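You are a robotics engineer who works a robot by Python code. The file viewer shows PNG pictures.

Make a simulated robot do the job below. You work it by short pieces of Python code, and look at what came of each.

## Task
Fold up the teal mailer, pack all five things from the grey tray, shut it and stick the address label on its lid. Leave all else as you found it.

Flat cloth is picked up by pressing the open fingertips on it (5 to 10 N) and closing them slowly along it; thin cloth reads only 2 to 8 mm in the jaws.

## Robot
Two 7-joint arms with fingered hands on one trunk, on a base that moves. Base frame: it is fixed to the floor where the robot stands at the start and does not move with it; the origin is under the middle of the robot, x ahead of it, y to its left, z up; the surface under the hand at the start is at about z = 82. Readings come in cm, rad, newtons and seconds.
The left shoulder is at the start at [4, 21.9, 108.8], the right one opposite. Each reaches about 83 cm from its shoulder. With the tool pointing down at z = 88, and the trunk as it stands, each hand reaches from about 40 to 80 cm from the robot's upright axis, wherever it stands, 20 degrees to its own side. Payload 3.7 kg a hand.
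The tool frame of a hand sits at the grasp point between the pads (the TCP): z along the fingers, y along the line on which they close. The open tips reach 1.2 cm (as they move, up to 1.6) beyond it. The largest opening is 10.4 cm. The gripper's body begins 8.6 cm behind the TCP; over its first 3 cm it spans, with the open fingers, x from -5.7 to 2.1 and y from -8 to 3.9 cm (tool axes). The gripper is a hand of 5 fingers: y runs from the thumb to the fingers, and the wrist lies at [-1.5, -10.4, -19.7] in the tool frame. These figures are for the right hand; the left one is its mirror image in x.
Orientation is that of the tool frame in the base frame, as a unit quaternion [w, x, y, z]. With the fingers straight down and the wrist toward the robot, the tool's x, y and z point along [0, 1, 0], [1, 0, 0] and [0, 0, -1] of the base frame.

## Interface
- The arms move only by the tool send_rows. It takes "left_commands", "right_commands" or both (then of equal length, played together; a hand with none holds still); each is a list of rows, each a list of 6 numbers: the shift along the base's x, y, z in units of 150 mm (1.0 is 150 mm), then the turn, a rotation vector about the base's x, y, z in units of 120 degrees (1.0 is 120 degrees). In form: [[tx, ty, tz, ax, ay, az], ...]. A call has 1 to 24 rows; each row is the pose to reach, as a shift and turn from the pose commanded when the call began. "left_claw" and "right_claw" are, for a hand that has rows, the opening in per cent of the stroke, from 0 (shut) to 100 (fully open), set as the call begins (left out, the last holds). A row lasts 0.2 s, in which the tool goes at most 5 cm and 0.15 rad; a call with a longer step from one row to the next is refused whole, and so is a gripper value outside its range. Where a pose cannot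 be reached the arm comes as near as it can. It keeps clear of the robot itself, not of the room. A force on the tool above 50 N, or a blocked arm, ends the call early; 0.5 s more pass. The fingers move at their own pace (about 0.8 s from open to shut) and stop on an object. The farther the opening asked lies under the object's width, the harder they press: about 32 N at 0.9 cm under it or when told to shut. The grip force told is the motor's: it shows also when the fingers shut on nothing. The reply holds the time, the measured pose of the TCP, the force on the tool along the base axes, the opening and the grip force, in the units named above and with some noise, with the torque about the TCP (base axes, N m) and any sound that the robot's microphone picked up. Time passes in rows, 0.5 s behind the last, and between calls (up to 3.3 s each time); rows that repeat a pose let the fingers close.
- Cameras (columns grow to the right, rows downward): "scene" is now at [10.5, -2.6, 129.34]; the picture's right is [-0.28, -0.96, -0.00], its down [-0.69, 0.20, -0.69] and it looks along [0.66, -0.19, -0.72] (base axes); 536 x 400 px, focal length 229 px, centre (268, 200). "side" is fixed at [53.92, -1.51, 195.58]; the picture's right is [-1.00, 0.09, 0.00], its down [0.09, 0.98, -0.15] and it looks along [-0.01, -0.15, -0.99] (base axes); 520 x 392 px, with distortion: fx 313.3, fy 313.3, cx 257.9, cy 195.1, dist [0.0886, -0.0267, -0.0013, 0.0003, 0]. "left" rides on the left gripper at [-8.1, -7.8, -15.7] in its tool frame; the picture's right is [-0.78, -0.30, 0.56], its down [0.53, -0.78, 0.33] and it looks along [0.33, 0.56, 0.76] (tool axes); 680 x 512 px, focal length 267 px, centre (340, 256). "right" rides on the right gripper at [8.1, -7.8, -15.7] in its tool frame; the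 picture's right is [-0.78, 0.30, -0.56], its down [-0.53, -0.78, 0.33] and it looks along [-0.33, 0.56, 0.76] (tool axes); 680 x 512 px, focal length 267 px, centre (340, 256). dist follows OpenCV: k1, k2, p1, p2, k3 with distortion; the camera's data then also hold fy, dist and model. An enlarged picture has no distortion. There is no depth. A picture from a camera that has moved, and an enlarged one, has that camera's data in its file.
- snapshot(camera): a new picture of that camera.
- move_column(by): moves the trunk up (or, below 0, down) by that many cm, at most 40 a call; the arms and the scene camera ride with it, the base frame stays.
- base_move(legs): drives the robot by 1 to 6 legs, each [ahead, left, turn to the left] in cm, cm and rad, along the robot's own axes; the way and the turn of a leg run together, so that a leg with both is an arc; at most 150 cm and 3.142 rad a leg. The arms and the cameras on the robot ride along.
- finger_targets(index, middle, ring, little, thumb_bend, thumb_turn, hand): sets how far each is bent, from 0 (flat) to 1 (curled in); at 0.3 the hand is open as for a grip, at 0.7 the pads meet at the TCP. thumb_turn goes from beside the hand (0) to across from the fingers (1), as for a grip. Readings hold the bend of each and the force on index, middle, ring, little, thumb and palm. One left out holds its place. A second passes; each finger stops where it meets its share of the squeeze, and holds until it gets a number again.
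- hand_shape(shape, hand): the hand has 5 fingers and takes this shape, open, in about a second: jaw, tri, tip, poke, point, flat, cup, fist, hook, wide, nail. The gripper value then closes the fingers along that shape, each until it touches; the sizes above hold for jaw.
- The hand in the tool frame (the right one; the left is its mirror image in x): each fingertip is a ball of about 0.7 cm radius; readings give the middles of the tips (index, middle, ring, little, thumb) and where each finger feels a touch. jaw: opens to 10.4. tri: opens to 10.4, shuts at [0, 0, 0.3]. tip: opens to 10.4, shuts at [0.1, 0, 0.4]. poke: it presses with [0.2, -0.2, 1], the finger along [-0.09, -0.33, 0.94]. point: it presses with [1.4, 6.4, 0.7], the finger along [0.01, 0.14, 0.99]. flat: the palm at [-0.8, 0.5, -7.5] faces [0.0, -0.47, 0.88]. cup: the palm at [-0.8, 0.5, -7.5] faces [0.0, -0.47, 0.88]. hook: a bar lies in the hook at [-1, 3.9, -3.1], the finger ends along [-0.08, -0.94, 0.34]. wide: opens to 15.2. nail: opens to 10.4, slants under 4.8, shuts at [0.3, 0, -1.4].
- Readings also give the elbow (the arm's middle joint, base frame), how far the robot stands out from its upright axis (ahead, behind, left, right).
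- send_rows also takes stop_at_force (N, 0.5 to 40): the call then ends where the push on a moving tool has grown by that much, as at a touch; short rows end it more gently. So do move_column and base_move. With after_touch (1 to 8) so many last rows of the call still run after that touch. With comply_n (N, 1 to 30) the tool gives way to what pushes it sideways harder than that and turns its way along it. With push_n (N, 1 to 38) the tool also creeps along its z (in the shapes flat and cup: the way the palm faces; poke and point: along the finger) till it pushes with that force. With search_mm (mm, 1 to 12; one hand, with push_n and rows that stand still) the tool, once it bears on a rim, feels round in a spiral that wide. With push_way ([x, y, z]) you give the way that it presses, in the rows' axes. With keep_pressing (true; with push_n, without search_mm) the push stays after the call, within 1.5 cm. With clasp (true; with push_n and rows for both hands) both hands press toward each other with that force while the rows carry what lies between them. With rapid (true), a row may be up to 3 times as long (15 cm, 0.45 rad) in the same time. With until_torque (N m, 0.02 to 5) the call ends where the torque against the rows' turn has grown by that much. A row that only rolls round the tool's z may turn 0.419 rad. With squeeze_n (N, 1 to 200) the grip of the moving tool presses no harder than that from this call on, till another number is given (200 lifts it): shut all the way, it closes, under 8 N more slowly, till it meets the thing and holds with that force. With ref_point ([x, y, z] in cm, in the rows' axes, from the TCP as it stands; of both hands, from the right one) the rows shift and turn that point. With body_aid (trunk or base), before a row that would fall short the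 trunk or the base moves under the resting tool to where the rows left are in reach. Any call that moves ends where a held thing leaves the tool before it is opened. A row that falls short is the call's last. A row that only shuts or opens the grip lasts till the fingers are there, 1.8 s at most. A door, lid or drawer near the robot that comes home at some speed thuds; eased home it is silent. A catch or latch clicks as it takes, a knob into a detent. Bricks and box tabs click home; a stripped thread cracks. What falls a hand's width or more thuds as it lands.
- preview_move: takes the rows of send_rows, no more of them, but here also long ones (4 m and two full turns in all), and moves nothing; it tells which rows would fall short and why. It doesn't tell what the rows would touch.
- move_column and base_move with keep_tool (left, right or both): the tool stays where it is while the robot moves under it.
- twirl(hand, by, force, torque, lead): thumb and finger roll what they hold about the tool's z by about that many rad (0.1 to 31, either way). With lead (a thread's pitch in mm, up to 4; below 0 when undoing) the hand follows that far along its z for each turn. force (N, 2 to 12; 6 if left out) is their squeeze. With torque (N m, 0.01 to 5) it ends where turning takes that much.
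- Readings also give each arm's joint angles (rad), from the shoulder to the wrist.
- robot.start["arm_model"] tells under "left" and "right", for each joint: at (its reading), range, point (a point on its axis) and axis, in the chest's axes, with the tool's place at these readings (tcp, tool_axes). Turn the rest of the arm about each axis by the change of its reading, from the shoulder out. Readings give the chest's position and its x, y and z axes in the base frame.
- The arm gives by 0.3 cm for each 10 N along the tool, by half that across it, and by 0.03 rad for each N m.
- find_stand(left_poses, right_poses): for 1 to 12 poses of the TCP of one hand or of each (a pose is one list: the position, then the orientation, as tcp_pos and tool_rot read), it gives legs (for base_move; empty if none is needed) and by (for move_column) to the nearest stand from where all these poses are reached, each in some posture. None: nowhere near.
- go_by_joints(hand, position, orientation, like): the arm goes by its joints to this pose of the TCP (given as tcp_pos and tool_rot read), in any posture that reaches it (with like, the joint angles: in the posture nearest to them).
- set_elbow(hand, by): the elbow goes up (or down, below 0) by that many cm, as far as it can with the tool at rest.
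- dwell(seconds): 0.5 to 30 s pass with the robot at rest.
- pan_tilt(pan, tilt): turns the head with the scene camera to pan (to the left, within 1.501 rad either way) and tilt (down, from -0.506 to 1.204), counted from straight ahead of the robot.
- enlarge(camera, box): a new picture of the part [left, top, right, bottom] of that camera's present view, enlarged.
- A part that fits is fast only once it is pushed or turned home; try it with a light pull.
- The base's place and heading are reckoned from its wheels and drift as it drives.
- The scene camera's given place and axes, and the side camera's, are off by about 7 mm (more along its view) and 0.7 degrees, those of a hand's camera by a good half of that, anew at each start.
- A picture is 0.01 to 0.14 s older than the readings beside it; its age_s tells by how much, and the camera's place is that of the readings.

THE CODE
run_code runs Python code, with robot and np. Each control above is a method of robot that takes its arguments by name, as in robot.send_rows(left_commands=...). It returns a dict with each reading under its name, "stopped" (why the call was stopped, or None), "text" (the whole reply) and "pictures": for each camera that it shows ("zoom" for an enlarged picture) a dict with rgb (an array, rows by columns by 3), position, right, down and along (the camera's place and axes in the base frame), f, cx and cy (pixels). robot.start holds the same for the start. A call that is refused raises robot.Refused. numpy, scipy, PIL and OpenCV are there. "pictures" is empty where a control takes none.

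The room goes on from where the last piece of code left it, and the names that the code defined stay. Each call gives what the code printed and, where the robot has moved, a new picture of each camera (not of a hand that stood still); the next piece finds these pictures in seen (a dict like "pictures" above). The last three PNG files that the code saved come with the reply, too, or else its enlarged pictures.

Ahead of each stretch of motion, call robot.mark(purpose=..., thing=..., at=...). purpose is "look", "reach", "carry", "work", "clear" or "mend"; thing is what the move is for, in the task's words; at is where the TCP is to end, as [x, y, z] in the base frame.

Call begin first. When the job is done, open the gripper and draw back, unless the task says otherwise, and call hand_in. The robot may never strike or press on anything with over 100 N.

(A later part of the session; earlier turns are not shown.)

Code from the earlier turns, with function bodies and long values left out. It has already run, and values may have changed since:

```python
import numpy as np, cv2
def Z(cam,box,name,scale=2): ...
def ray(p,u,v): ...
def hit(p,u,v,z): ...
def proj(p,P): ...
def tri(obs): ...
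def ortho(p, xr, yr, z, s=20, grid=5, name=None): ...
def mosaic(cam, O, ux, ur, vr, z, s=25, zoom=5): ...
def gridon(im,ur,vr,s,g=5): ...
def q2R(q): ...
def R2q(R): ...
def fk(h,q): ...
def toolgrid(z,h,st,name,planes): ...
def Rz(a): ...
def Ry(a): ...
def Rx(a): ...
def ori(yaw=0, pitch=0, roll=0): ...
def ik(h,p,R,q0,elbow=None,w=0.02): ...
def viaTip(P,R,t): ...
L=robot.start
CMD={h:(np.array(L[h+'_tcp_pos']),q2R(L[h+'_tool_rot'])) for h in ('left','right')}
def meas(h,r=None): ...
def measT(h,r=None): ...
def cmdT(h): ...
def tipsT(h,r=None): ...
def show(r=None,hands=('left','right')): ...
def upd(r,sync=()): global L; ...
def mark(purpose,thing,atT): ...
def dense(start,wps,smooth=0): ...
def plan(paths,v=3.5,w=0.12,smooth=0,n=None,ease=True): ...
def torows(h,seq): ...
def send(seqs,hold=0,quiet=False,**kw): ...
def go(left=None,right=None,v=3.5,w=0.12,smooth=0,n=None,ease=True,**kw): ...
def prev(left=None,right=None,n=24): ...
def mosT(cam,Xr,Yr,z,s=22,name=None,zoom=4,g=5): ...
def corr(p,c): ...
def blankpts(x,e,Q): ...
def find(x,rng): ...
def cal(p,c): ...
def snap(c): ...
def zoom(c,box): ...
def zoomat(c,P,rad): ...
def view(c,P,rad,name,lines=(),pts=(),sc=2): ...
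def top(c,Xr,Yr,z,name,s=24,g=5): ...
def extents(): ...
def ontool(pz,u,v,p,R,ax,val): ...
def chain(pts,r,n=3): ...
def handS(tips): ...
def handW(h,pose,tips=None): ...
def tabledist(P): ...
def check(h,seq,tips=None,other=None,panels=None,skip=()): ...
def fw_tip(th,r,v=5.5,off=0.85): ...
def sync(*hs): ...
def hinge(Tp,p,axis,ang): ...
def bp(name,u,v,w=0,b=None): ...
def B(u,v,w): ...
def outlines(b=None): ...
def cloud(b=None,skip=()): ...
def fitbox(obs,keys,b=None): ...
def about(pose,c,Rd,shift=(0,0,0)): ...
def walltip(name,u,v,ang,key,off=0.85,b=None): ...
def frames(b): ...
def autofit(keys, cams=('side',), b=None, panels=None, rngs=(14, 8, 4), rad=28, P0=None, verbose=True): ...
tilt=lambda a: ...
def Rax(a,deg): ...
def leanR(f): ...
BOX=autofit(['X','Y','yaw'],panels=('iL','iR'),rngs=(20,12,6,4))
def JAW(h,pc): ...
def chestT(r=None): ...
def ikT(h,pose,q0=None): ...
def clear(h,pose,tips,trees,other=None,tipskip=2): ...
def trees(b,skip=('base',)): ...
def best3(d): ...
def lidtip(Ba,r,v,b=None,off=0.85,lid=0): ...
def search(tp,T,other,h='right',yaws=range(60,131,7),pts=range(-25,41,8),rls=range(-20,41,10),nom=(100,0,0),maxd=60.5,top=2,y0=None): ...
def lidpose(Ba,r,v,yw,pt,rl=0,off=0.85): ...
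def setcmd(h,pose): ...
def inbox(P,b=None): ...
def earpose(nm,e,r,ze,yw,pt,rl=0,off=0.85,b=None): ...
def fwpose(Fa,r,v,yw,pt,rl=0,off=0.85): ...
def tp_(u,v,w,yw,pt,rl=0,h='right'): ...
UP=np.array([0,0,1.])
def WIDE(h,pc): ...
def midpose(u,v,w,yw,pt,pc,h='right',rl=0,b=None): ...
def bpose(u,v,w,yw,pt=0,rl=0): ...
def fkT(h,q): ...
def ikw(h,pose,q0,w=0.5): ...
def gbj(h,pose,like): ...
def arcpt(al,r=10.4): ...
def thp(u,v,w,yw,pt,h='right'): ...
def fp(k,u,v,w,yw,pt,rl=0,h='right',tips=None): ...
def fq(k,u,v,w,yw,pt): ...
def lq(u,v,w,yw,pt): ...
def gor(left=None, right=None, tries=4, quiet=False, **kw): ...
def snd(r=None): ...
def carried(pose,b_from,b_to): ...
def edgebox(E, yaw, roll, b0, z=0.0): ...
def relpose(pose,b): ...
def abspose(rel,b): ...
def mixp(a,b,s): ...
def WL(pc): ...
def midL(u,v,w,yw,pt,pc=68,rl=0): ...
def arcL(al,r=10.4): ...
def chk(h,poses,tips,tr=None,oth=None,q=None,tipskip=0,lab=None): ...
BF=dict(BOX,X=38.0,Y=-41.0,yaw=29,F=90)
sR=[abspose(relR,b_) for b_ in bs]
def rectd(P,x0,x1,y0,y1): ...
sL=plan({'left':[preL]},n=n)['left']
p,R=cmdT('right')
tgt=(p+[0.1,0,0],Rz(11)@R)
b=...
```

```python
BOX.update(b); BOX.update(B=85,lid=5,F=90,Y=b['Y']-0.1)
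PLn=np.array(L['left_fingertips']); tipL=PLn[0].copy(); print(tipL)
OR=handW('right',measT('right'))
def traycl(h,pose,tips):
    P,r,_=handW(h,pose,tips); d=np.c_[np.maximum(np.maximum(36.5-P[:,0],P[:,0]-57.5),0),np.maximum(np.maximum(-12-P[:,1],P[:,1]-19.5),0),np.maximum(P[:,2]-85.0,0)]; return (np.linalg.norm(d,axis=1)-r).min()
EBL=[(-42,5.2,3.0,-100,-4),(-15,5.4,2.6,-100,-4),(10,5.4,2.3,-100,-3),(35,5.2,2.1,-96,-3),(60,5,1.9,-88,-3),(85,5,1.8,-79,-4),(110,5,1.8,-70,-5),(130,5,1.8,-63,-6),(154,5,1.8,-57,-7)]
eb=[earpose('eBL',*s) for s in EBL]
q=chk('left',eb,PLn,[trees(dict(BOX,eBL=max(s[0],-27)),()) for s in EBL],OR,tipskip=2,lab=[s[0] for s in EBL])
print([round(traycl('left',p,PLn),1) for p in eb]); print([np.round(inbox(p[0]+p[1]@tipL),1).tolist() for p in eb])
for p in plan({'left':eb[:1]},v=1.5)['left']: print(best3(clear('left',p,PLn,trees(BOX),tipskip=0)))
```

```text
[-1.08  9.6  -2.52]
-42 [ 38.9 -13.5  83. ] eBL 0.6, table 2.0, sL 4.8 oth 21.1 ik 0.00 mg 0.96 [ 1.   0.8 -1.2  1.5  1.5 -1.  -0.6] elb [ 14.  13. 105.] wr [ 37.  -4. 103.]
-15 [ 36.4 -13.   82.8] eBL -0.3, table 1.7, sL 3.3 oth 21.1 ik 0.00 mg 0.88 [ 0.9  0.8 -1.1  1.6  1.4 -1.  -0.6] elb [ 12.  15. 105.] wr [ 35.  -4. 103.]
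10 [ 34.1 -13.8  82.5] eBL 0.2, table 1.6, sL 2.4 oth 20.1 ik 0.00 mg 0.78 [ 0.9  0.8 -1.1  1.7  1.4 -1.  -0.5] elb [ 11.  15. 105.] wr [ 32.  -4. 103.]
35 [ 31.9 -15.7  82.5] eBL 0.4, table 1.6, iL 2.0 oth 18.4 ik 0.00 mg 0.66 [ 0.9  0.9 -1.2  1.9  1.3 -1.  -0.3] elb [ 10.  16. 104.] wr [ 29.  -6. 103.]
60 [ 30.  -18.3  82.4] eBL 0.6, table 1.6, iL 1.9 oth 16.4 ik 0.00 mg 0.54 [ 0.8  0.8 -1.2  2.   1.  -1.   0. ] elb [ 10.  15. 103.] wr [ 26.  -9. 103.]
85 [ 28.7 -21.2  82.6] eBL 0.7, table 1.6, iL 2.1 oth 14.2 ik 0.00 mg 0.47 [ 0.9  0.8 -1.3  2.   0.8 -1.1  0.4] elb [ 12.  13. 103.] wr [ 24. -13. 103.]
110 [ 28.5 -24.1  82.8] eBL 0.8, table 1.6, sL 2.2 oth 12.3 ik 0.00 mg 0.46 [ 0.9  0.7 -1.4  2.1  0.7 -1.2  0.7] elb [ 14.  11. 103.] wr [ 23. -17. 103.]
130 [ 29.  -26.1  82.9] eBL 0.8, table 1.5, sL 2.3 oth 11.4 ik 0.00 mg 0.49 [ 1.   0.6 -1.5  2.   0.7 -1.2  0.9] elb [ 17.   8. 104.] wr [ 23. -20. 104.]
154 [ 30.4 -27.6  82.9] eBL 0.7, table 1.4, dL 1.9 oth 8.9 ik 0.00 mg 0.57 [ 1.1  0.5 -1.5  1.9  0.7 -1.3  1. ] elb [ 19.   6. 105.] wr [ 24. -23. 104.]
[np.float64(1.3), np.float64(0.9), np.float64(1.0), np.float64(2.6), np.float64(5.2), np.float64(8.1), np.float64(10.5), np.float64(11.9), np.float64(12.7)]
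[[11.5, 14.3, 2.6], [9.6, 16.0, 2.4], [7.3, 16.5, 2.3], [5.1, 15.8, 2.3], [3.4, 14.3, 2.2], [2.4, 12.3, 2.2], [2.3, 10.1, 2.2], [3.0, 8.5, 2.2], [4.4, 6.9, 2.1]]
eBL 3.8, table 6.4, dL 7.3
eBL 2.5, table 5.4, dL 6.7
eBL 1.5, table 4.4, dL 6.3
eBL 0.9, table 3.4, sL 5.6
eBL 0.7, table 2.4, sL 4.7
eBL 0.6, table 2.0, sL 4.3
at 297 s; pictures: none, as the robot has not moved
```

```python
s=plan({'left':eb},v=2.2,w=0.1,smooth=0.6); print(len(s['left']))
r=robot.preview_move(left_commands=torows('left',s['left'])); assert r['text'].startswith('every row'),r['text']
mark('work','teal mailer: fold the left back ear in',eb[-1][0])
send(s); print(np.round(inbox(tipsT('left')[0]),2),L['left_fingertips'][0])
bb=dict(BOX,eBL=152)
z=view('side',bp('base',1,5,2),18,'a.png',lines=outlines(bb))
z2=view('scene',bp('base',1,5,3),16,'b.png',lines=outlines(bb))
```

```text
15
t 301.7 stopped: None | chest [-11.3 -29.3 118.1]
  left T [ 30.42 -27.49  83.13] dcmd [0.06 0.08 0.19] drot 0.013 F [-0.6 -0.2 -0.3] w 5.35 ff [0.5, 0.0, 0.0, 0.0, 0.0, 0.1] elb [ 18.   6. 104.] q [ 1.02  0.52 -1.44  1.97  0.64 -1.31  0.98]
  right T [ 33.28 -46.72  83.42] dcmd [ 0.01 -0.01 -0.01] drot 0.002 F [-4.2 -2.6 22.8] w 0.01 ff [18.3, 4.3, 0.4, 0.0, 24.7, 0.1] elb [  4. -73.  99.] q [ 0.46  0.81 -0.67  1.99  0.88 -1.11  0.07]
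  > left_touch: [[-1.38, 10.84, -3.06], -, -, -, -]
  > right_touch: [[0.67, 0.1, 0.49], [-0.9, -0.28, 0.11], [-2.57, -0.62, -0.09], -, [0.01, -0.44, 0.3]]
  > left joints allow a turn about the tool's z of: [3.665, -2.094]
[4.08 6.21 2.6 ] [-1.7, 10.02, -2.88]
at 302 s; pictures: scene, left, side, a.png, b.png
```

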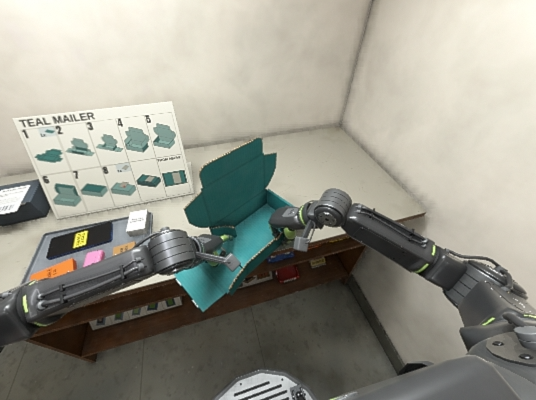

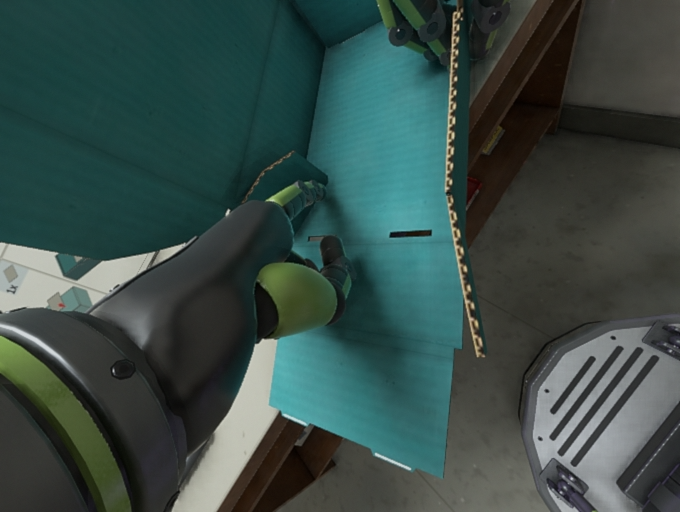

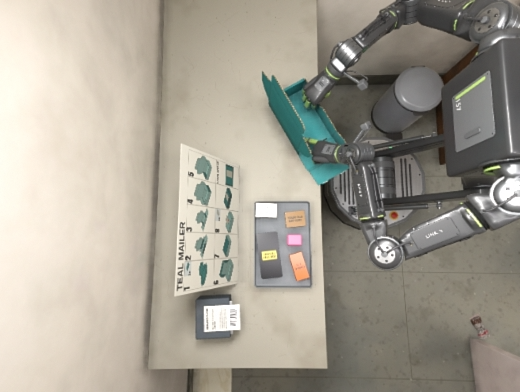

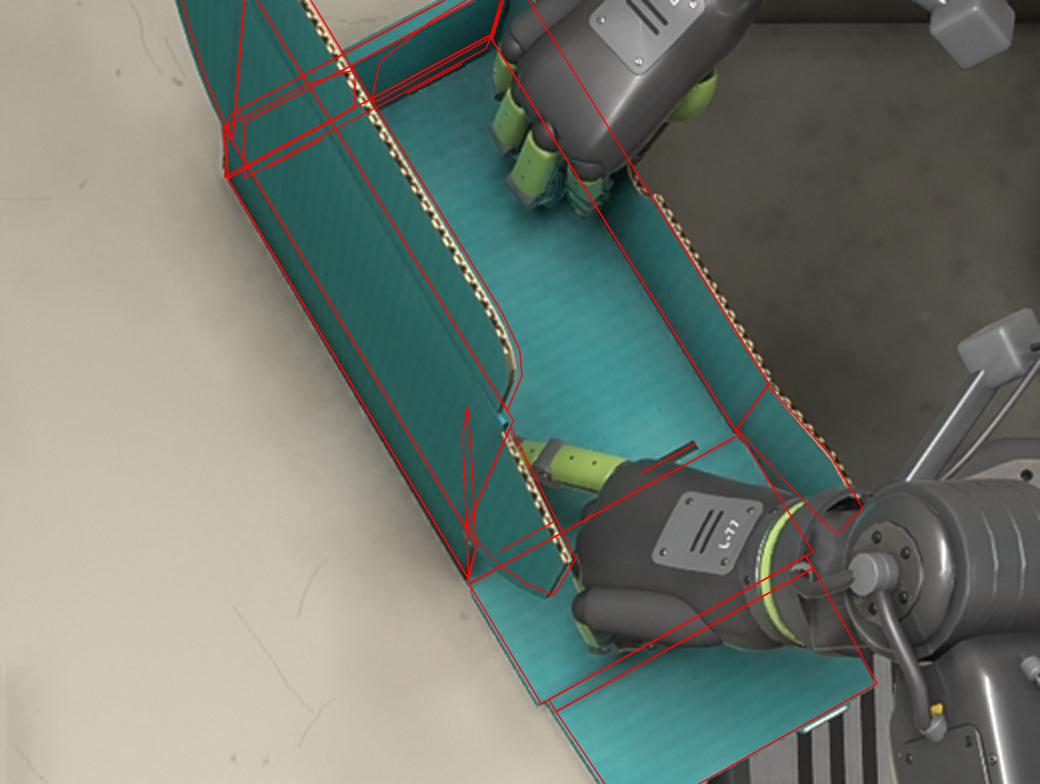

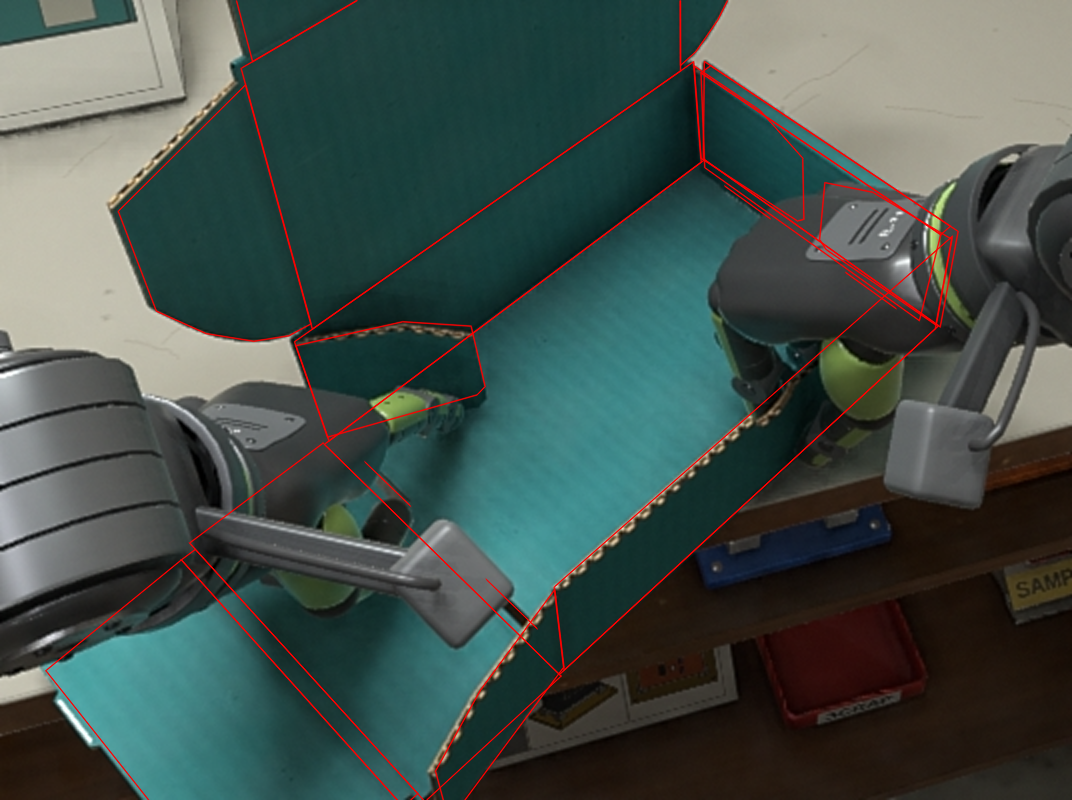

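```python
tL=lambda u,v,w,yw,pt,rl=0: tp_(u,v,w,yw,pt,rl,'left')
EFL=[(-32,5.3,2.3,-88,-4),(-5,5.4,2.0,-88,-5),(20,5.3,1.9,-88,-6),(45,5.2,1.9,-88,-6),(70,5,1.8,-90,-6),(95,5,1.8,-92,-6),(120,5,1.8,-95,-7),(153,5,1.8,-98,-8)]
ef=[earpose('eFL',*s) for s in EFL]
ret=[earpose('eBL',159,5,1.8,-56,-7),earpose('eBL',128,5,2.0,-62,-6),earpose('eBL',100,5.1,2.5,-70,-5),tL(1.0,13,4.2,-78,-4),tL(-4,15,7.6,-84,-4),tL(-9,15.5,8.3,-88,-4),tL(-11,15.3,6,-88,-4),ef[0]]
s=plan({'left':ret},v=3.0,w=0.11,smooth=0.5); q=None; T=trees(dict(BOX,eBL=150,eFL=-13),())
for p in s['left']:
    q,e,pts,mg=ikT('left',p,q); print(np.round(inbox(p[0]+p[1]@tipL),1),best3(clear('left',p,PLn,T,OR,tipskip=0)),'%.2f %.2f'%(e,mg))
q=chk('left',ef,PLn,[trees(dict(BOX,eBL=93,eFL=max(s_[0],-13)),()) for s_ in EFL],OR,q,tipskip=2,lab=[s_[0] for s_ in EFL])
print(robot.preview_move(left_commands=torows('left',s['left']+ef[1:]))['text'][:200])
```

```text
[4.1 7.4 2.1] eBL 0.3, base 1.4, table 1.5 0.00 0.54
[2.7 9.2 2.5] base 1.8, table 1.9, eBL 2.3 0.00 0.47
[ 2.3 10.9  2.9] base 2.2, sL 2.2, table 2.3 0.00 0.42
[ 1.4 12.3  3.8] sL 3.0, table 3.1, base 3.2 0.00 0.39
[-0.4 13.6  5.2] sL 4.4, table 4.5, base 4.9 0.00 0.32
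[-2.9 14.5  6.8] eFL 4.3, F 4.8, sL 6.1 0.00 0.24
[-5.7 15.2  7.8] eFL 2.3, F 3.9, sL 7.1 0.00 0.16
[-8.9 15.5  8.2] eFL 1.8, F 4.4, sL 7.6 0.01 0.10
[-10.8  15.3   6.2] eFL 1.9, F 4.8, sL 6.4 0.01 0.09
[-10.8  15.2   3.5] eFL 1.5, iL 4.2, sL 4.3 0.01 0.14
[-10.7  15.1   2.3] eFL 1.3, iL 3.0, sL 3.4 0.00 0.17
-32 [ 17.3 -24.5  82.7] eFL 1.3, iL 3.0, sL 3.9 oth 15.5 ik 0.00 mg 0.17 [ 0.8  0.8 -1.4  2.3  0.6 -1.2  0.5] elb [ 10.  13. 101.] wr [ 14. -16. 103.]
-5 [ 18.5 -22.3  82.5] eFL -0.1, sL 2.4, iL 2.4 oth 16.3 ik 0.00 mg 0.19 [ 0.8  0.8 -1.3  2.3  0.7 -1.1  0.4] elb [  9.  15. 102.] wr [ 15. -14. 103.]
20 [ 20.6 -21.2  82.6] eFL 0.3, iL 2.0, sL 2.1 oth 16.1 ik 0.00 mg 0.25 [ 0.8  0.8 -1.3  2.3  0.8 -1.1  0.4] elb [ 10.  15. 103.] wr [ 17. -13. 103.]
45 [ 22.9 -21.   82.6] eFL 0.6, iL 2.0, sL 2.1 oth 15.1 ik 0.00 mg 0.32 [ 0.8  0.8 -1.3  2.2  0.9 -1.1  0.3] elb [ 10.  15. 103.] wr [ 20. -13. 103.]
70 [ 25.2 -21.7  82.5] eFL 0.7, iL 1.9, sL 2.0 oth 13.6 ik 0.00 mg 0.41 [ 0.9  0.8 -1.3  2.1  0.9 -1.1  0.2] elb [ 12.  14. 103.] wr [ 22. -14. 103.]
95 [ 27.1 -23.1  82.5] eFL 0.8, table 1.2, iL 1.9 oth 11.8 ik 0.00 mg 0.50 [ 0.9  0.7 -1.3  2.   1.  -1.1  0.2] elb [ 13.  12. 103.] wr [ 25. -15. 103.]
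120 [ 28.4 -25.   82.7] eFL 0.7, table 1.1, base 2.0 oth 9.6 ik 0.00 mg 0.58 [ 1.   0.6 -1.3  1.9  1.  -1.1  0.1] elb [ 15.  10. 103.] wr [ 26. -17. 104.]
153 [ 28.5 -27.6  82.9] eFL 0.4, table 1.1, eBL 1.9 oth 7.0 ik 0.00 mg 0.64 [ 1.   0.6 -1.4  1.9  1.  -1.1  0.1] elb [ 17.   7. 104.] wr [ 27. -20. 104.]
every row is in reach
left fingertips at the last pose, as now bent (base frame): [[27.1, -39.2, 83.4], [26.8, -29.9, 88.8], [28.2, -29.2, 89.3], [29.3, -29.0, 89.7], [25.5, -33.7, 85.1]]
at 302 s; pictures: scene, side
```

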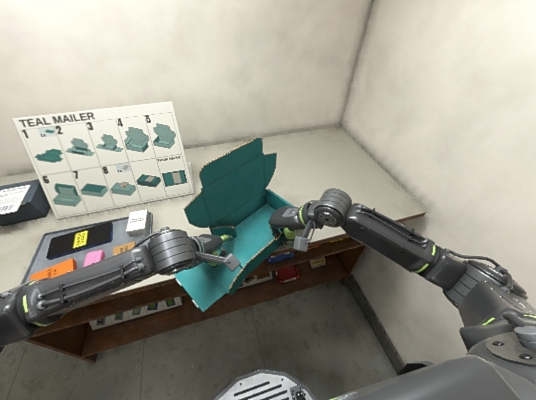

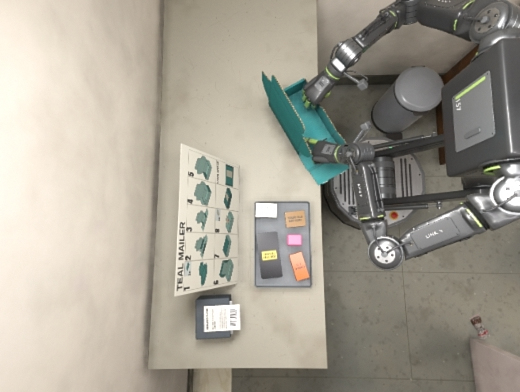

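```python
mark('reach','teal mailer: left front ear',ef[0][0])
send({'left':[ret[0]]*2+s['left']}); print(np.round(inbox(tipsT('left')[0]),2),L['left_fingertips'][0])
bb=dict(BOX,eBL=92,eFL=-13)
z=view('side',bp('base',1,5,2),18,'a.png',lines=outlines(bb))
z2=view('scene',bp('base',1,5,3),16,'b.png',lines=outlines(bb))
z3=view('right',bp('base',2,10,3),9,'c.png',lines=outlines(bb))
```

```text
t 305.7 stopped: None | chest [-11.2 -29.3 118. ]
  left T [ 17.16 -24.48  82.69] dcmd [-0.11  0.06  0.01] drot 0.006 F [-0.6 -0.8 -0.8] w 4.97 ff [0.0, 0.0, 0.0, 0.0, 0.0, 0.1] elb [ 13.  13. 104.] q [ 0.96  0.78 -1.58  2.37  0.61 -1.11  0.66]
  right T [ 33.28 -46.71  83.42] dcmd [ 0.01  0.   -0.01] drot 0.002 F [-3.8 -1.9 22.4] w 0.01 ff [19.3, 4.3, 0.4, 0.0, 24.6, 0.0] elb [  4. -74.  98.] q [ 0.46  0.81 -0.67  1.99  0.88 -1.11  0.07]
  > right_touch: [[0.63, 0.12, 0.57], [-0.93, -0.31, 0.15], [-2.62, -0.55, -0.1], -, [-0.01, -0.46, 0.3]]
  > left joints allow a turn about the tool's z of: [4.014, -1.047]
[-10.88  15.3    2.24] [-1.19, 9.5, -2.45]
at 306 s; pictures: scene, left, side, a.png, b.png, c.png
```

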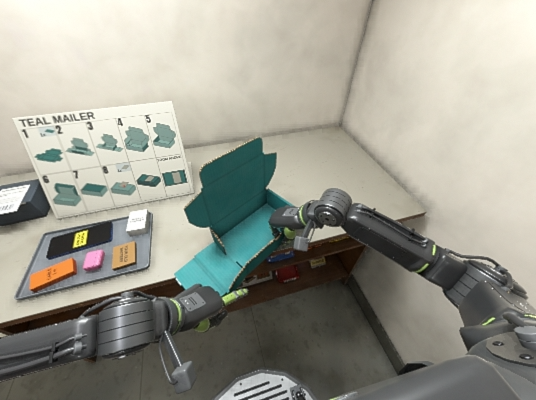

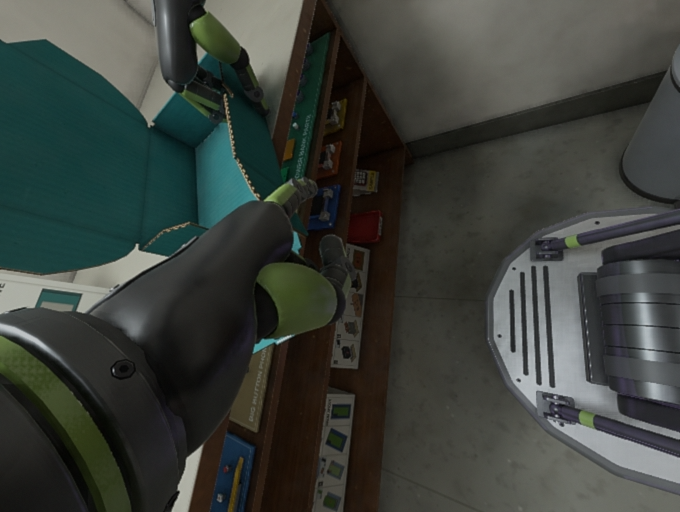

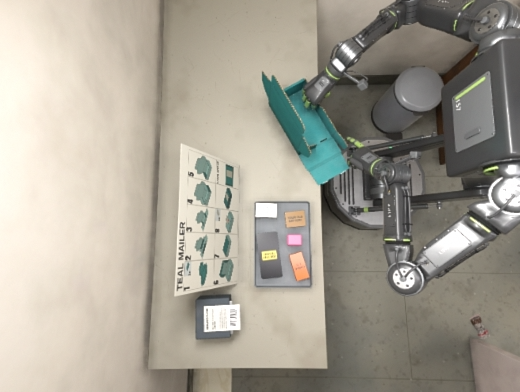

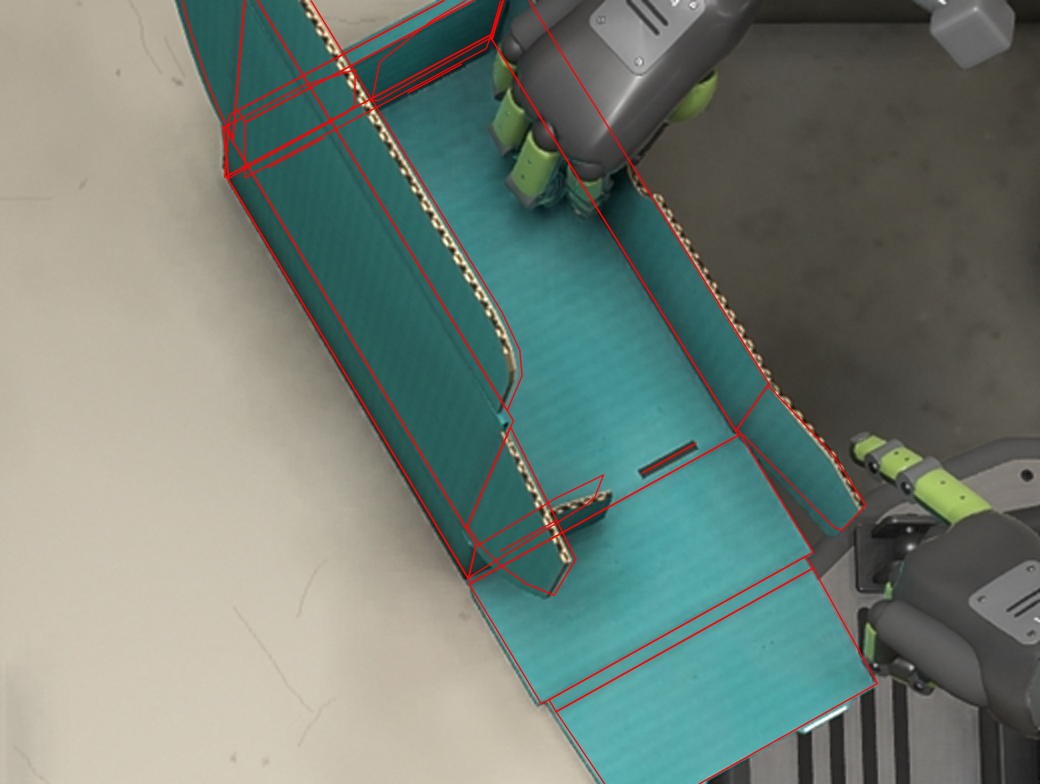

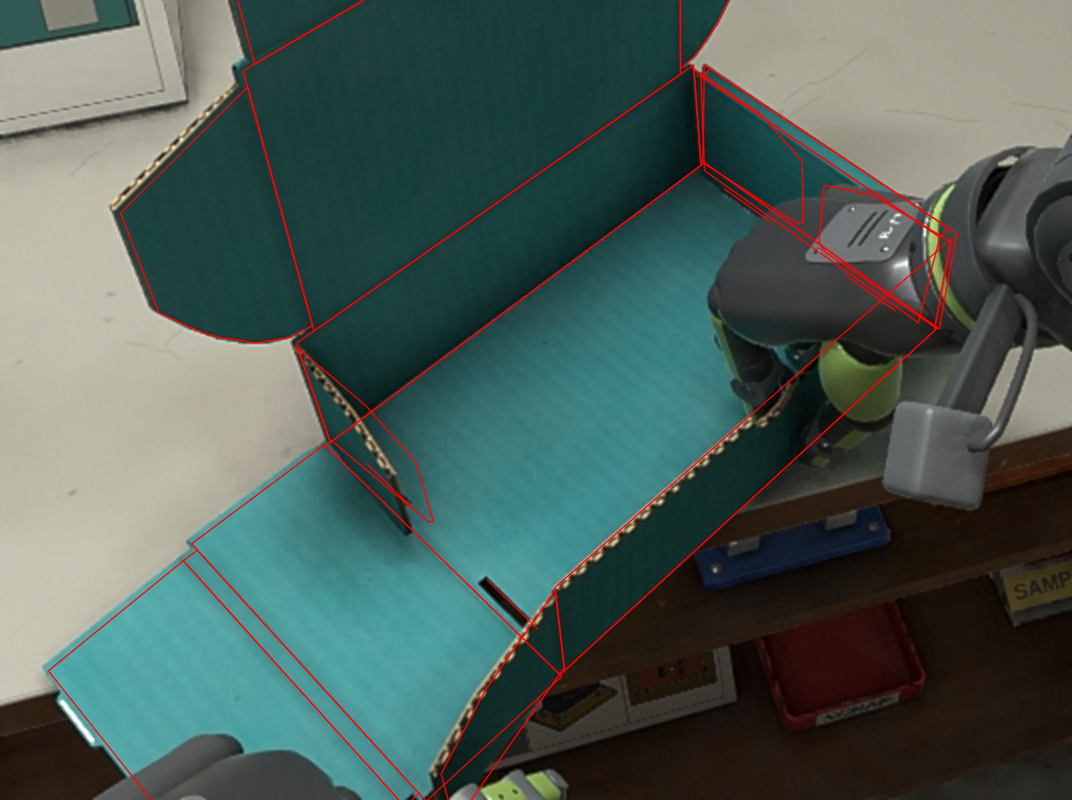

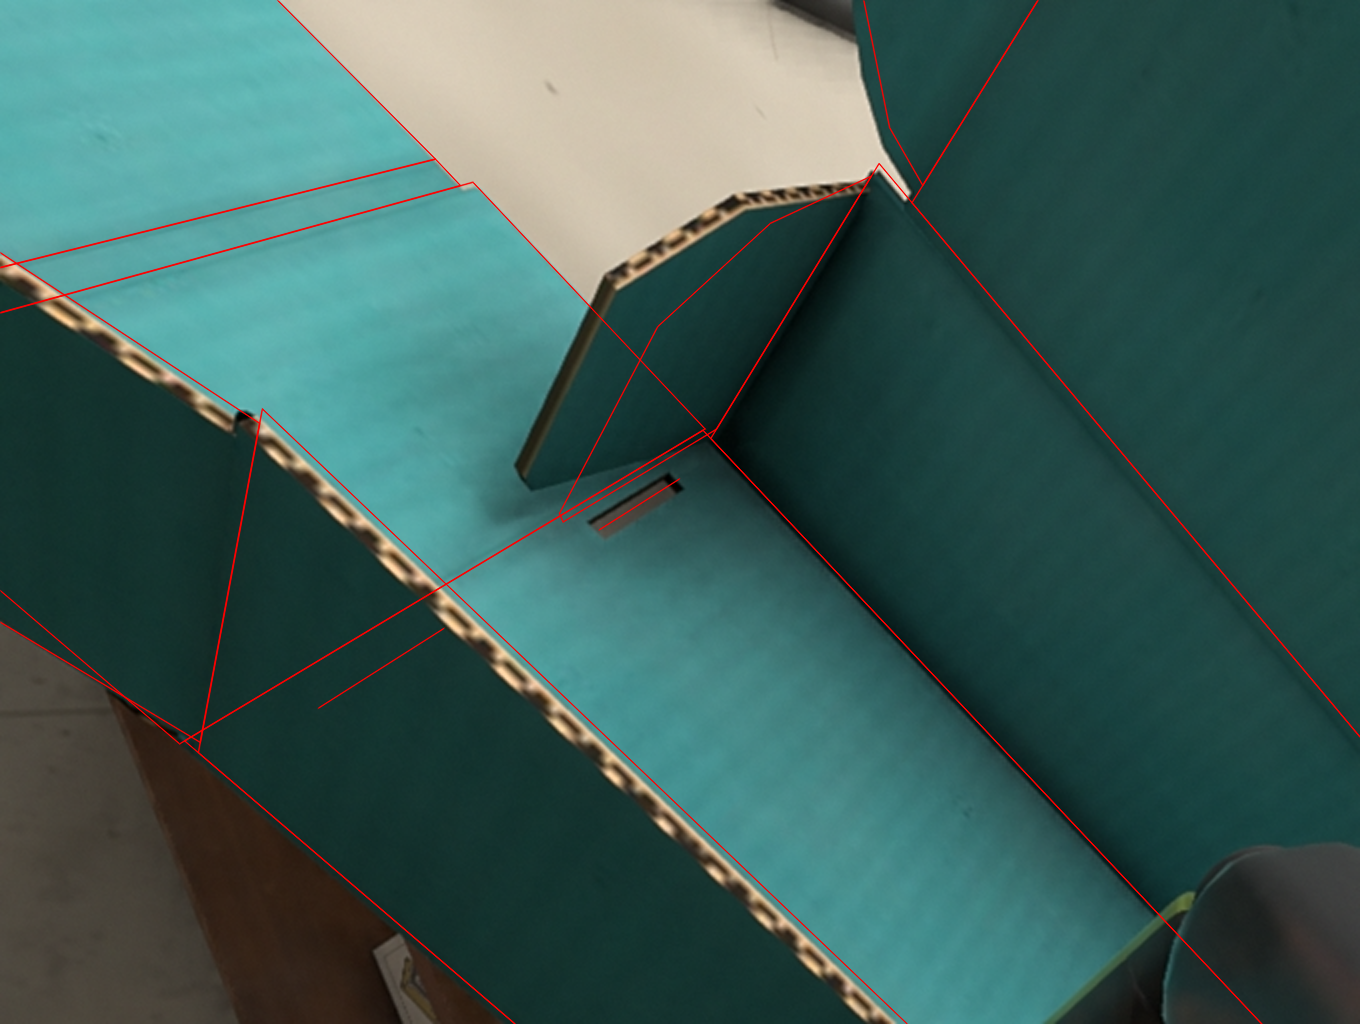

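```python
BOX.update(eBL=84)
EFL[-1]=(157,5,1.9,-98,-8); ef=[earpose('eFL',*s_,b=dict(BOX,F=89)) for s_ in EFL]
print(best3(clear('left',ef[-1],PLn,trees(dict(BOX,eFL=155),()),OR)))
mark('work','teal mailer: fold the left front ear in',ef[-1][0])
go(left=ef[1:],v=2.2,w=0.1,smooth=0.5); print(np.round(inbox(tipsT('left')[0]),2),L['left_fingertips'][0])
bb=dict(BOX,eFL=153)
z=view('side',bp('base',1,5,2),18,'a.png',lines=outlines(bb))
z3=view('right',bp('base',-2,10,3),9,'c.png',lines=outlines(bb))
```

```text
eFL 0.1, eBL 0.8, table 1.3
t 308.0 stopped: None | chest [-11.2 -29.4 118.2]
  left T [ 28.3  -27.86  83.25] dcmd [-0.06  0.13  0.24] drot 0.007 F [-0.1  0.7  0.2] w 5.12 ff [0.6, 0.0, 0.0, 0.0, 0.0, 0.0] elb [ 19.   8. 108.] q [ 1.18  0.57 -1.57  1.9   1.09 -0.99  0.19]
  right T [ 33.31 -46.69  83.41] dcmd [ 0.04  0.01 -0.02] drot 0.004 F [-4.9 -3.5 24.8] w 0.01 ff [21.1, 3.6, 0.3, 0.0, 25.1, 0.1] elb [  4. -73.  99.] q [ 0.45  0.81 -0.67  1.98  0.88 -1.1   0.07]
  > left_touch: [[-1.9, 10.57, -2.66], -, -, -, -]
  > right_touch: [[0.72, 0.04, 0.6], [-0.89, -0.28, 0.09], -, -, [0.07, -0.42, 0.27]]
  > left joints allow a turn about the tool's z of: [3.142, -2.618]
[-4.87  6.75  2.25] [-1.43, 9.81, -2.65]
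at 309 s; pictures: scene, left, side, a.png, c.png
```

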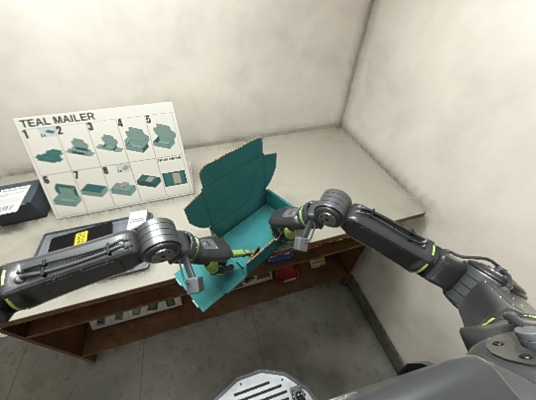

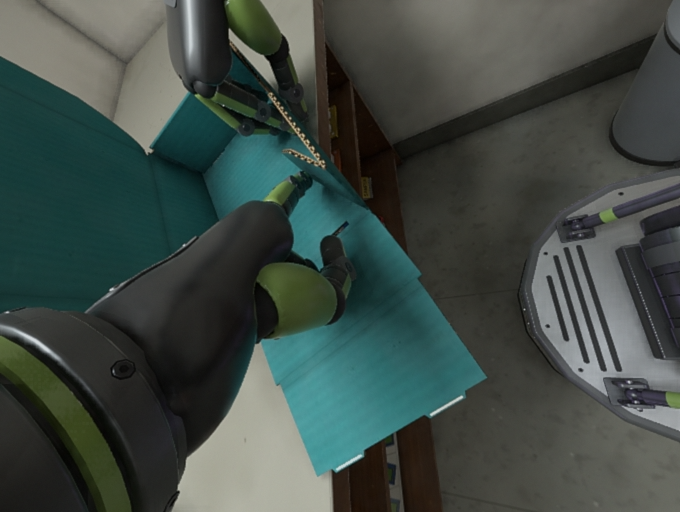

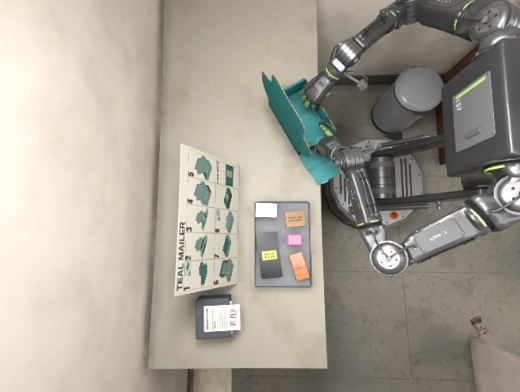

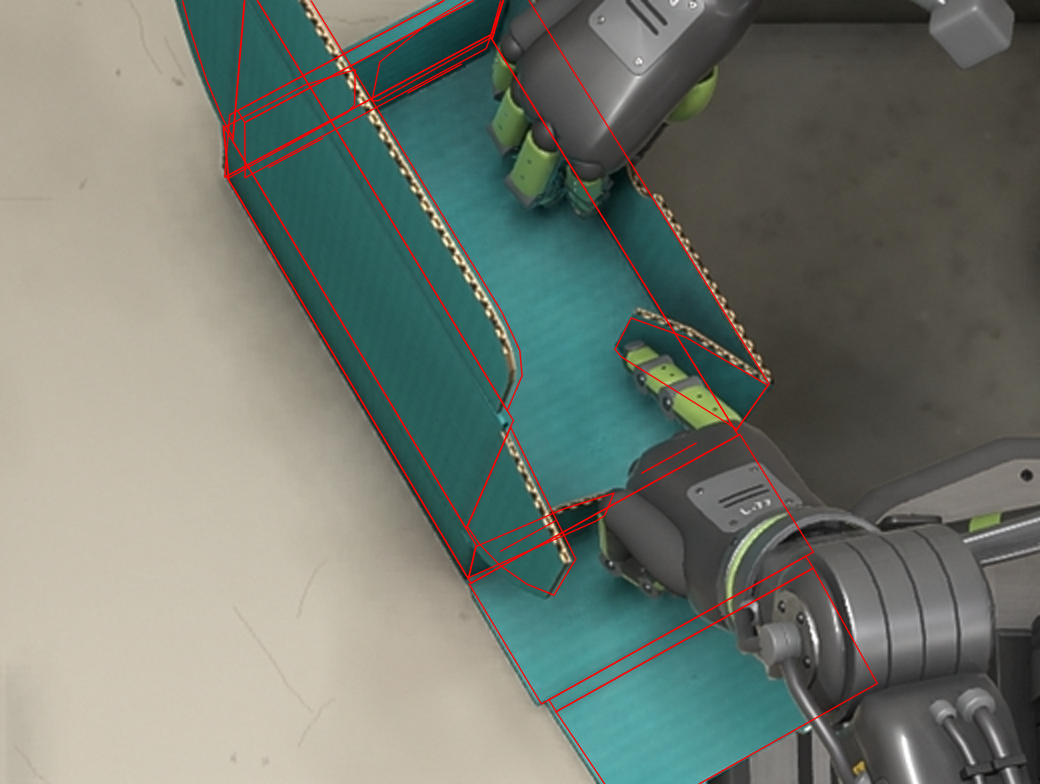

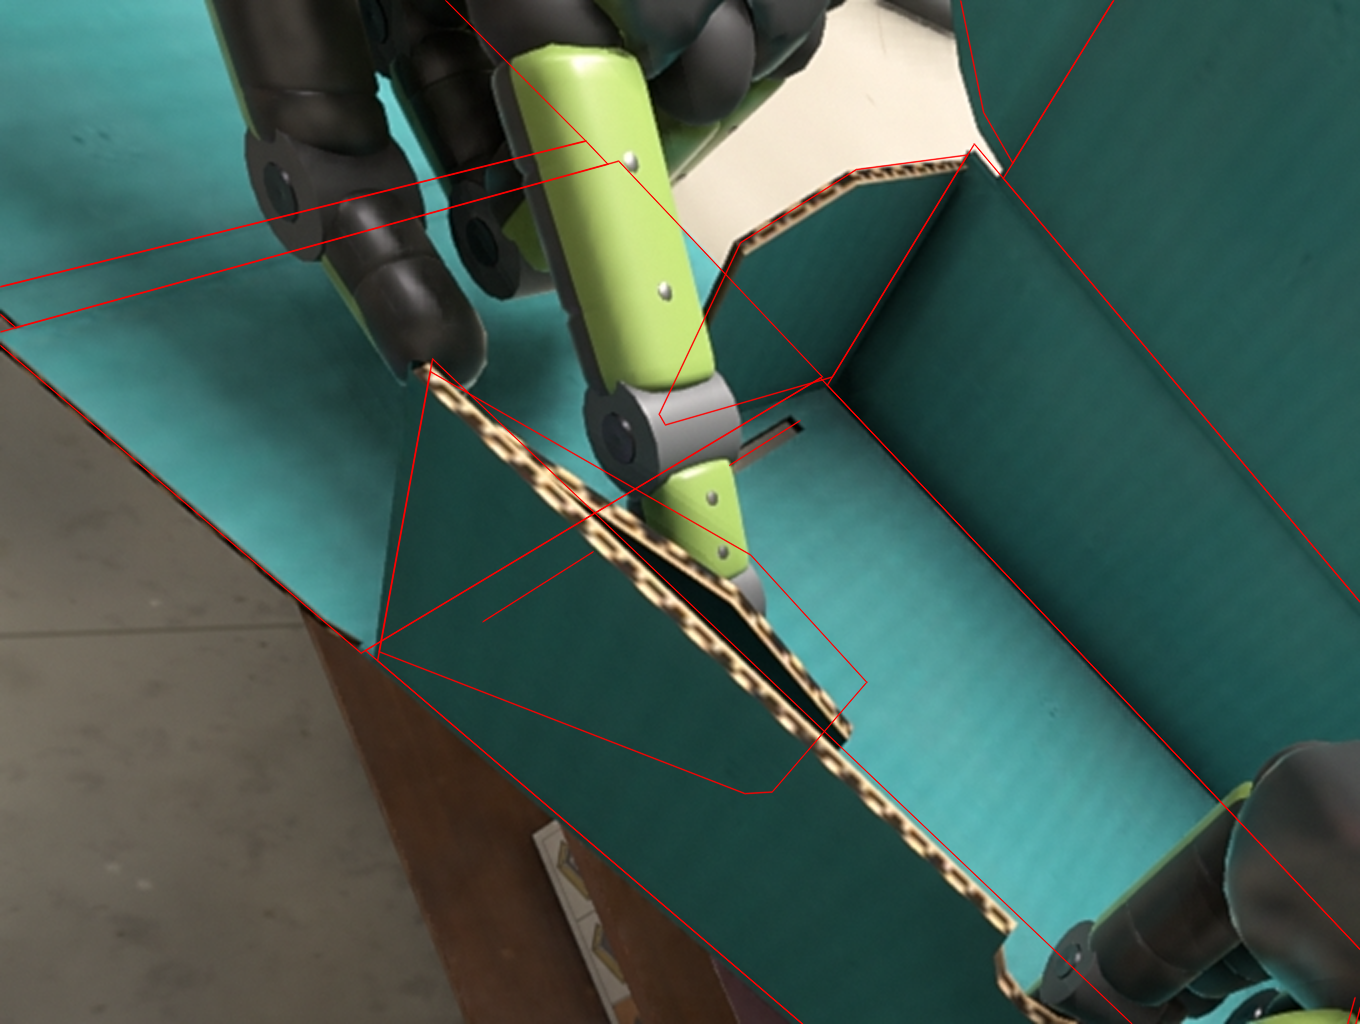

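```python
BOX.update(eFL=92)
R1=[earpose('eFL',128,5,1.9,-96,-7),earpose('eFL',98,5.1,2.2,-92,-5),tL(-2.2,15.3,4.0,-89,-2),tL(-2.5,20.5,6.0,-87,9)]
R2=[midL(-2.5,27.5,4.4,-86,28),midL(-2.5,28,-2.2,-86,47),midL(-1.8,21.8,-3.1,-86,52)]
S1L=[(0,-1.8,-86,51),(20,-1.6,-86,48),(45,-1.1,-87,44),(70,-0.6,-88,39),(90,-0.1,-89,36),(104,0.1,-90,35)]
st1=[midL(u,*arcL(al),y_,pt) for al,u,y_,pt in S1L]
s1=plan({'left':R1},v=2.8,w=0.11,smooth=1)['left']; sv_=dict(CMD); setcmd('left',R1[-1]); s2=plan({'left':R2},v=3.2,w=0.12,smooth=1.5)['left']; CMD.update(sv_)
q=chk('left',s1,PLn,trees(dict(BOX,eFL=157),()),OR)
q=chk('left',s2,WL(68),trees(BOX,()),OR,q)
print(robot.preview_move(left_commands=torows('left',s1+s2+st1))['text'][:600])
```

```text
0 [ 28.5 -26.7  82.9] base 1.2, table 1.3, eFL 1.3 oth 7.9 ik 0.00 mg 0.61 [ 1.   0.6 -1.4  1.9  1.  -1.1  0.1] elb [ 16.   8. 104.] wr [ 27. -19. 104.]
1 [ 28.  -24.5  82.8] base 1.3, table 1.4, sL 1.7 oth 10.2 ik 0.00 mg 0.55 [ 0.9  0.7 -1.3  2.   1.  -1.1  0.1] elb [ 14.  11. 103.] wr [ 26. -16. 103.]
2 [ 26.7 -22.5  83.1] sL 1.9, eBL 2.0, base 2.1 oth 12.4 ik 0.00 mg 0.45 [ 0.9  0.8 -1.3  2.1  1.  -1.   0.2] elb [ 12.  13. 103.] wr [ 24. -14. 104.]
3 [ 25.3 -20.8  83.8] sL 2.9, eBL 3.3, iL 3.3 oth 14.3 ik 0.00 mg 0.36 [ 0.8  0.8 -1.2  2.1  0.9 -1.   0.2] elb [ 10.  15. 104.] wr [ 22. -12. 104.]
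4 [ 23.9 -19.   84.1] iL 3.8, sL 3.9, tL 4.0 oth 16.3 ik 0.00 mg 0.28 [ 0.7  1.  -1.1  2.2  0.9 -0.9  0.2] elb [  6.  17. 104.] wr [ 19.  -9. 104.]
5 [ 22.5 -17.2  84.2] iL 4.4, tL 4.9, sL 5.1 oth 18.5 ik 0.00 mg 0.22 [ 0.5  1.1 -1.   2.3  0.9 -0.8  0.1] elb [  2.  20. 104.] wr [ 17.  -6. 103.]
6 [ 21.9 -16.4  84.2] iL 5.0, tL 5.6, sL 5.9 oth 19.6 ik 0.00 mg 0.20 [ 0.4  1.1 -0.9  2.3  0.9 -0.7  0.1] elb [  0.  20. 105.] wr [ 16.  -4. 102.]
0 [ 21.3 -16.1  84.2] iL 2.1, table 4.8, tL 6.0 oth 23.9 ik 0.00 mg 0.19 [ 0.3  1.2 -0.9  2.3  0.9 -0.6  0.1] elb [ -1.  21. 105.] wr [ 15.  -3. 101.]
1 [ 20.1 -15.5  84.2] iL 3.0, table 6.2, tL 7.4 oth 24.9 ik 0.00 mg 0.19 [ 0.2  1.3 -0.9  2.3  0.8 -0.4  0.1] elb [ -3.  22. 107.] wr [12. -1. 99.]
2 [ 19.  -14.9  84.2] iL 4.1, table 7.6, tL 8.8 oth 26.0 ik 0.00 mg 0.20 [ 0.1  1.3 -0.9  2.3  0.6 -0.1  0.2] elb [ -5.  23. 109.] wr [10.  1. 97.]
3 [ 18.6 -14.8  82.5] iL 3.6, table 7.5, tL 8.9 oth 26.8 ik 0.00 mg 0.30 [-0.   1.3 -0.9  2.2  0.8  0.1 -0.1] elb [ -6.  23. 108.] wr [ 9.  2. 94.]
4 [ 18.7 -14.9  79.7] iL 2.6, table 6.8, tL 8.6 oth 27.5 ik 0.00 mg 0.46 [ 0.   1.2 -1.1  2.   0.7  0.3 -0. ] elb [ -5.  22. 106.] wr [ 9.  3. 89.]
5 [ 18.9 -15.1  76.9] iL 3.0, table 6.5, tL 8.8 oth 28.0 ik 0.00 mg 0.65 [ 0.   1.1 -1.1  1.9  0.5  0.5  0.1] elb [ -5.  20. 103.] wr [ 8.  3. 83.]
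6 [ 20.2 -17.   75.5] iL 2.0, table 5.3, tL 7.1 oth 26.1 ik 0.00 mg 0.76 [ 0.   1.  -1.1  1.8  0.4  0.6  0.1] elb [ -5.  19. 100.] wr [ 9.  2. 81.]
7 [ 22.  -19.4  75. ] iL 0.6, table 3.7, tL 4.7 oth 23.5 ik 0.00 mg 0.83 [ 0.1  0.9 -1.1  1.7  0.4  0.6  0.2] elb [-5. 17. 97.] wr [11. -0. 79.]
8 [ 22.8 -20.5  74.7] iL 0.3, table 3.0, tL 3.8 oth 22.3 ik 0.00 mg 0.86 [ 0.1  0.9 -1.   1.6  0.3  0.6  0.2] elb [-4. 15. 96.] wr [12. -1. 79.]
every row is in reach
left fingertips at the last pose, as now bent (base frame): [[29.0, -38.8, 97.3], [26.9, -28.3, 93.7], [28.1, -27.2, 93.9], [29.0, -26.5, 94.2], [26.8, -33.8, 93.3]]
at 309 s; pictures: scene, side
```

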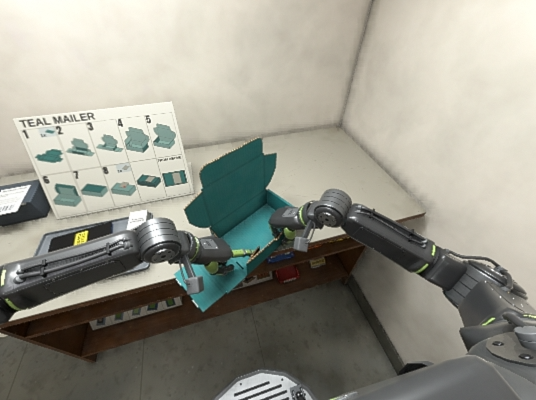

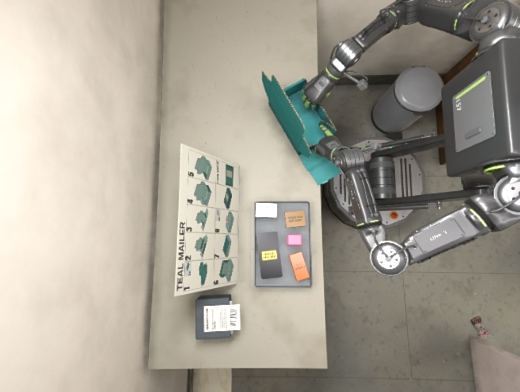

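```python
mark('reach','teal mailer: left side wall',R2[-1][0])
r=send({'left':s1},quiet=True); assert not r['stopped'],r['stopped']
r=send({'left':s2},left_claw=100)
print(np.round(L['left_fingertips'],1).tolist(),[np.round(inbox(t),1).tolist() for t in tipsT('left')])
z=view('side',bp('base',0,8,2),18,'a.png',lines=outlines())
z3=view('right',bp('base',0,10,3),9,'c.png',lines=outlines())
```

```text
t 313.2 stopped: None | chest [-11.3 -29.3 118.1]
  left T [ 22.49 -20.35  74.88] dcmd [-0.28  0.16  0.16] drot 0.011 F [-0.4  1.4  0.5] w 9.62 ff [0.1, 0.9, 0.0, 0.1, 0.1, 0.0] elb [-10.  12.  93.] q [-0.21  0.69 -0.58  1.67 -0.33  0.58  0.69]
  right T [ 33.3  -46.68  83.41] dcmd [ 0.03  0.02 -0.02] drot 0.004 F [-2.  -3.1 23.5] w 0.01 ff [23.3, 3.8, 0.3, 0.0, 24.0, 0.0] elb [  4. -74.  98.] q [ 0.46  0.81 -0.67  1.98  0.88 -1.11  0.07]
  > left_touch: [-, [0.87, 7.19, -3.89], -, -, -]
  > right_touch: [[0.73, 0.26, 0.59], [-0.88, -0.34, 0.07], -, -, [0.09, -0.35, 0.3]]
  > left joints allow a turn about the tool's z of: [3.491, -1.745]
[[-0.6, 5.8, 0.3], [1.0, 5.9, 0.5], [2.8, 6.0, -0.1], [4.2, 5.7, -2.0], [-0.0, -5.8, 0.2]] [[-3.7, 22.1, -3.0], [-2.1, 22.0, -3.0], [-0.3, 22.5, -2.5], [1.0, 24.3, -1.6], [-3.5, 29.3, -12.1]]
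at 315 s; pictures: scene, left, side, a.png, c.png
```

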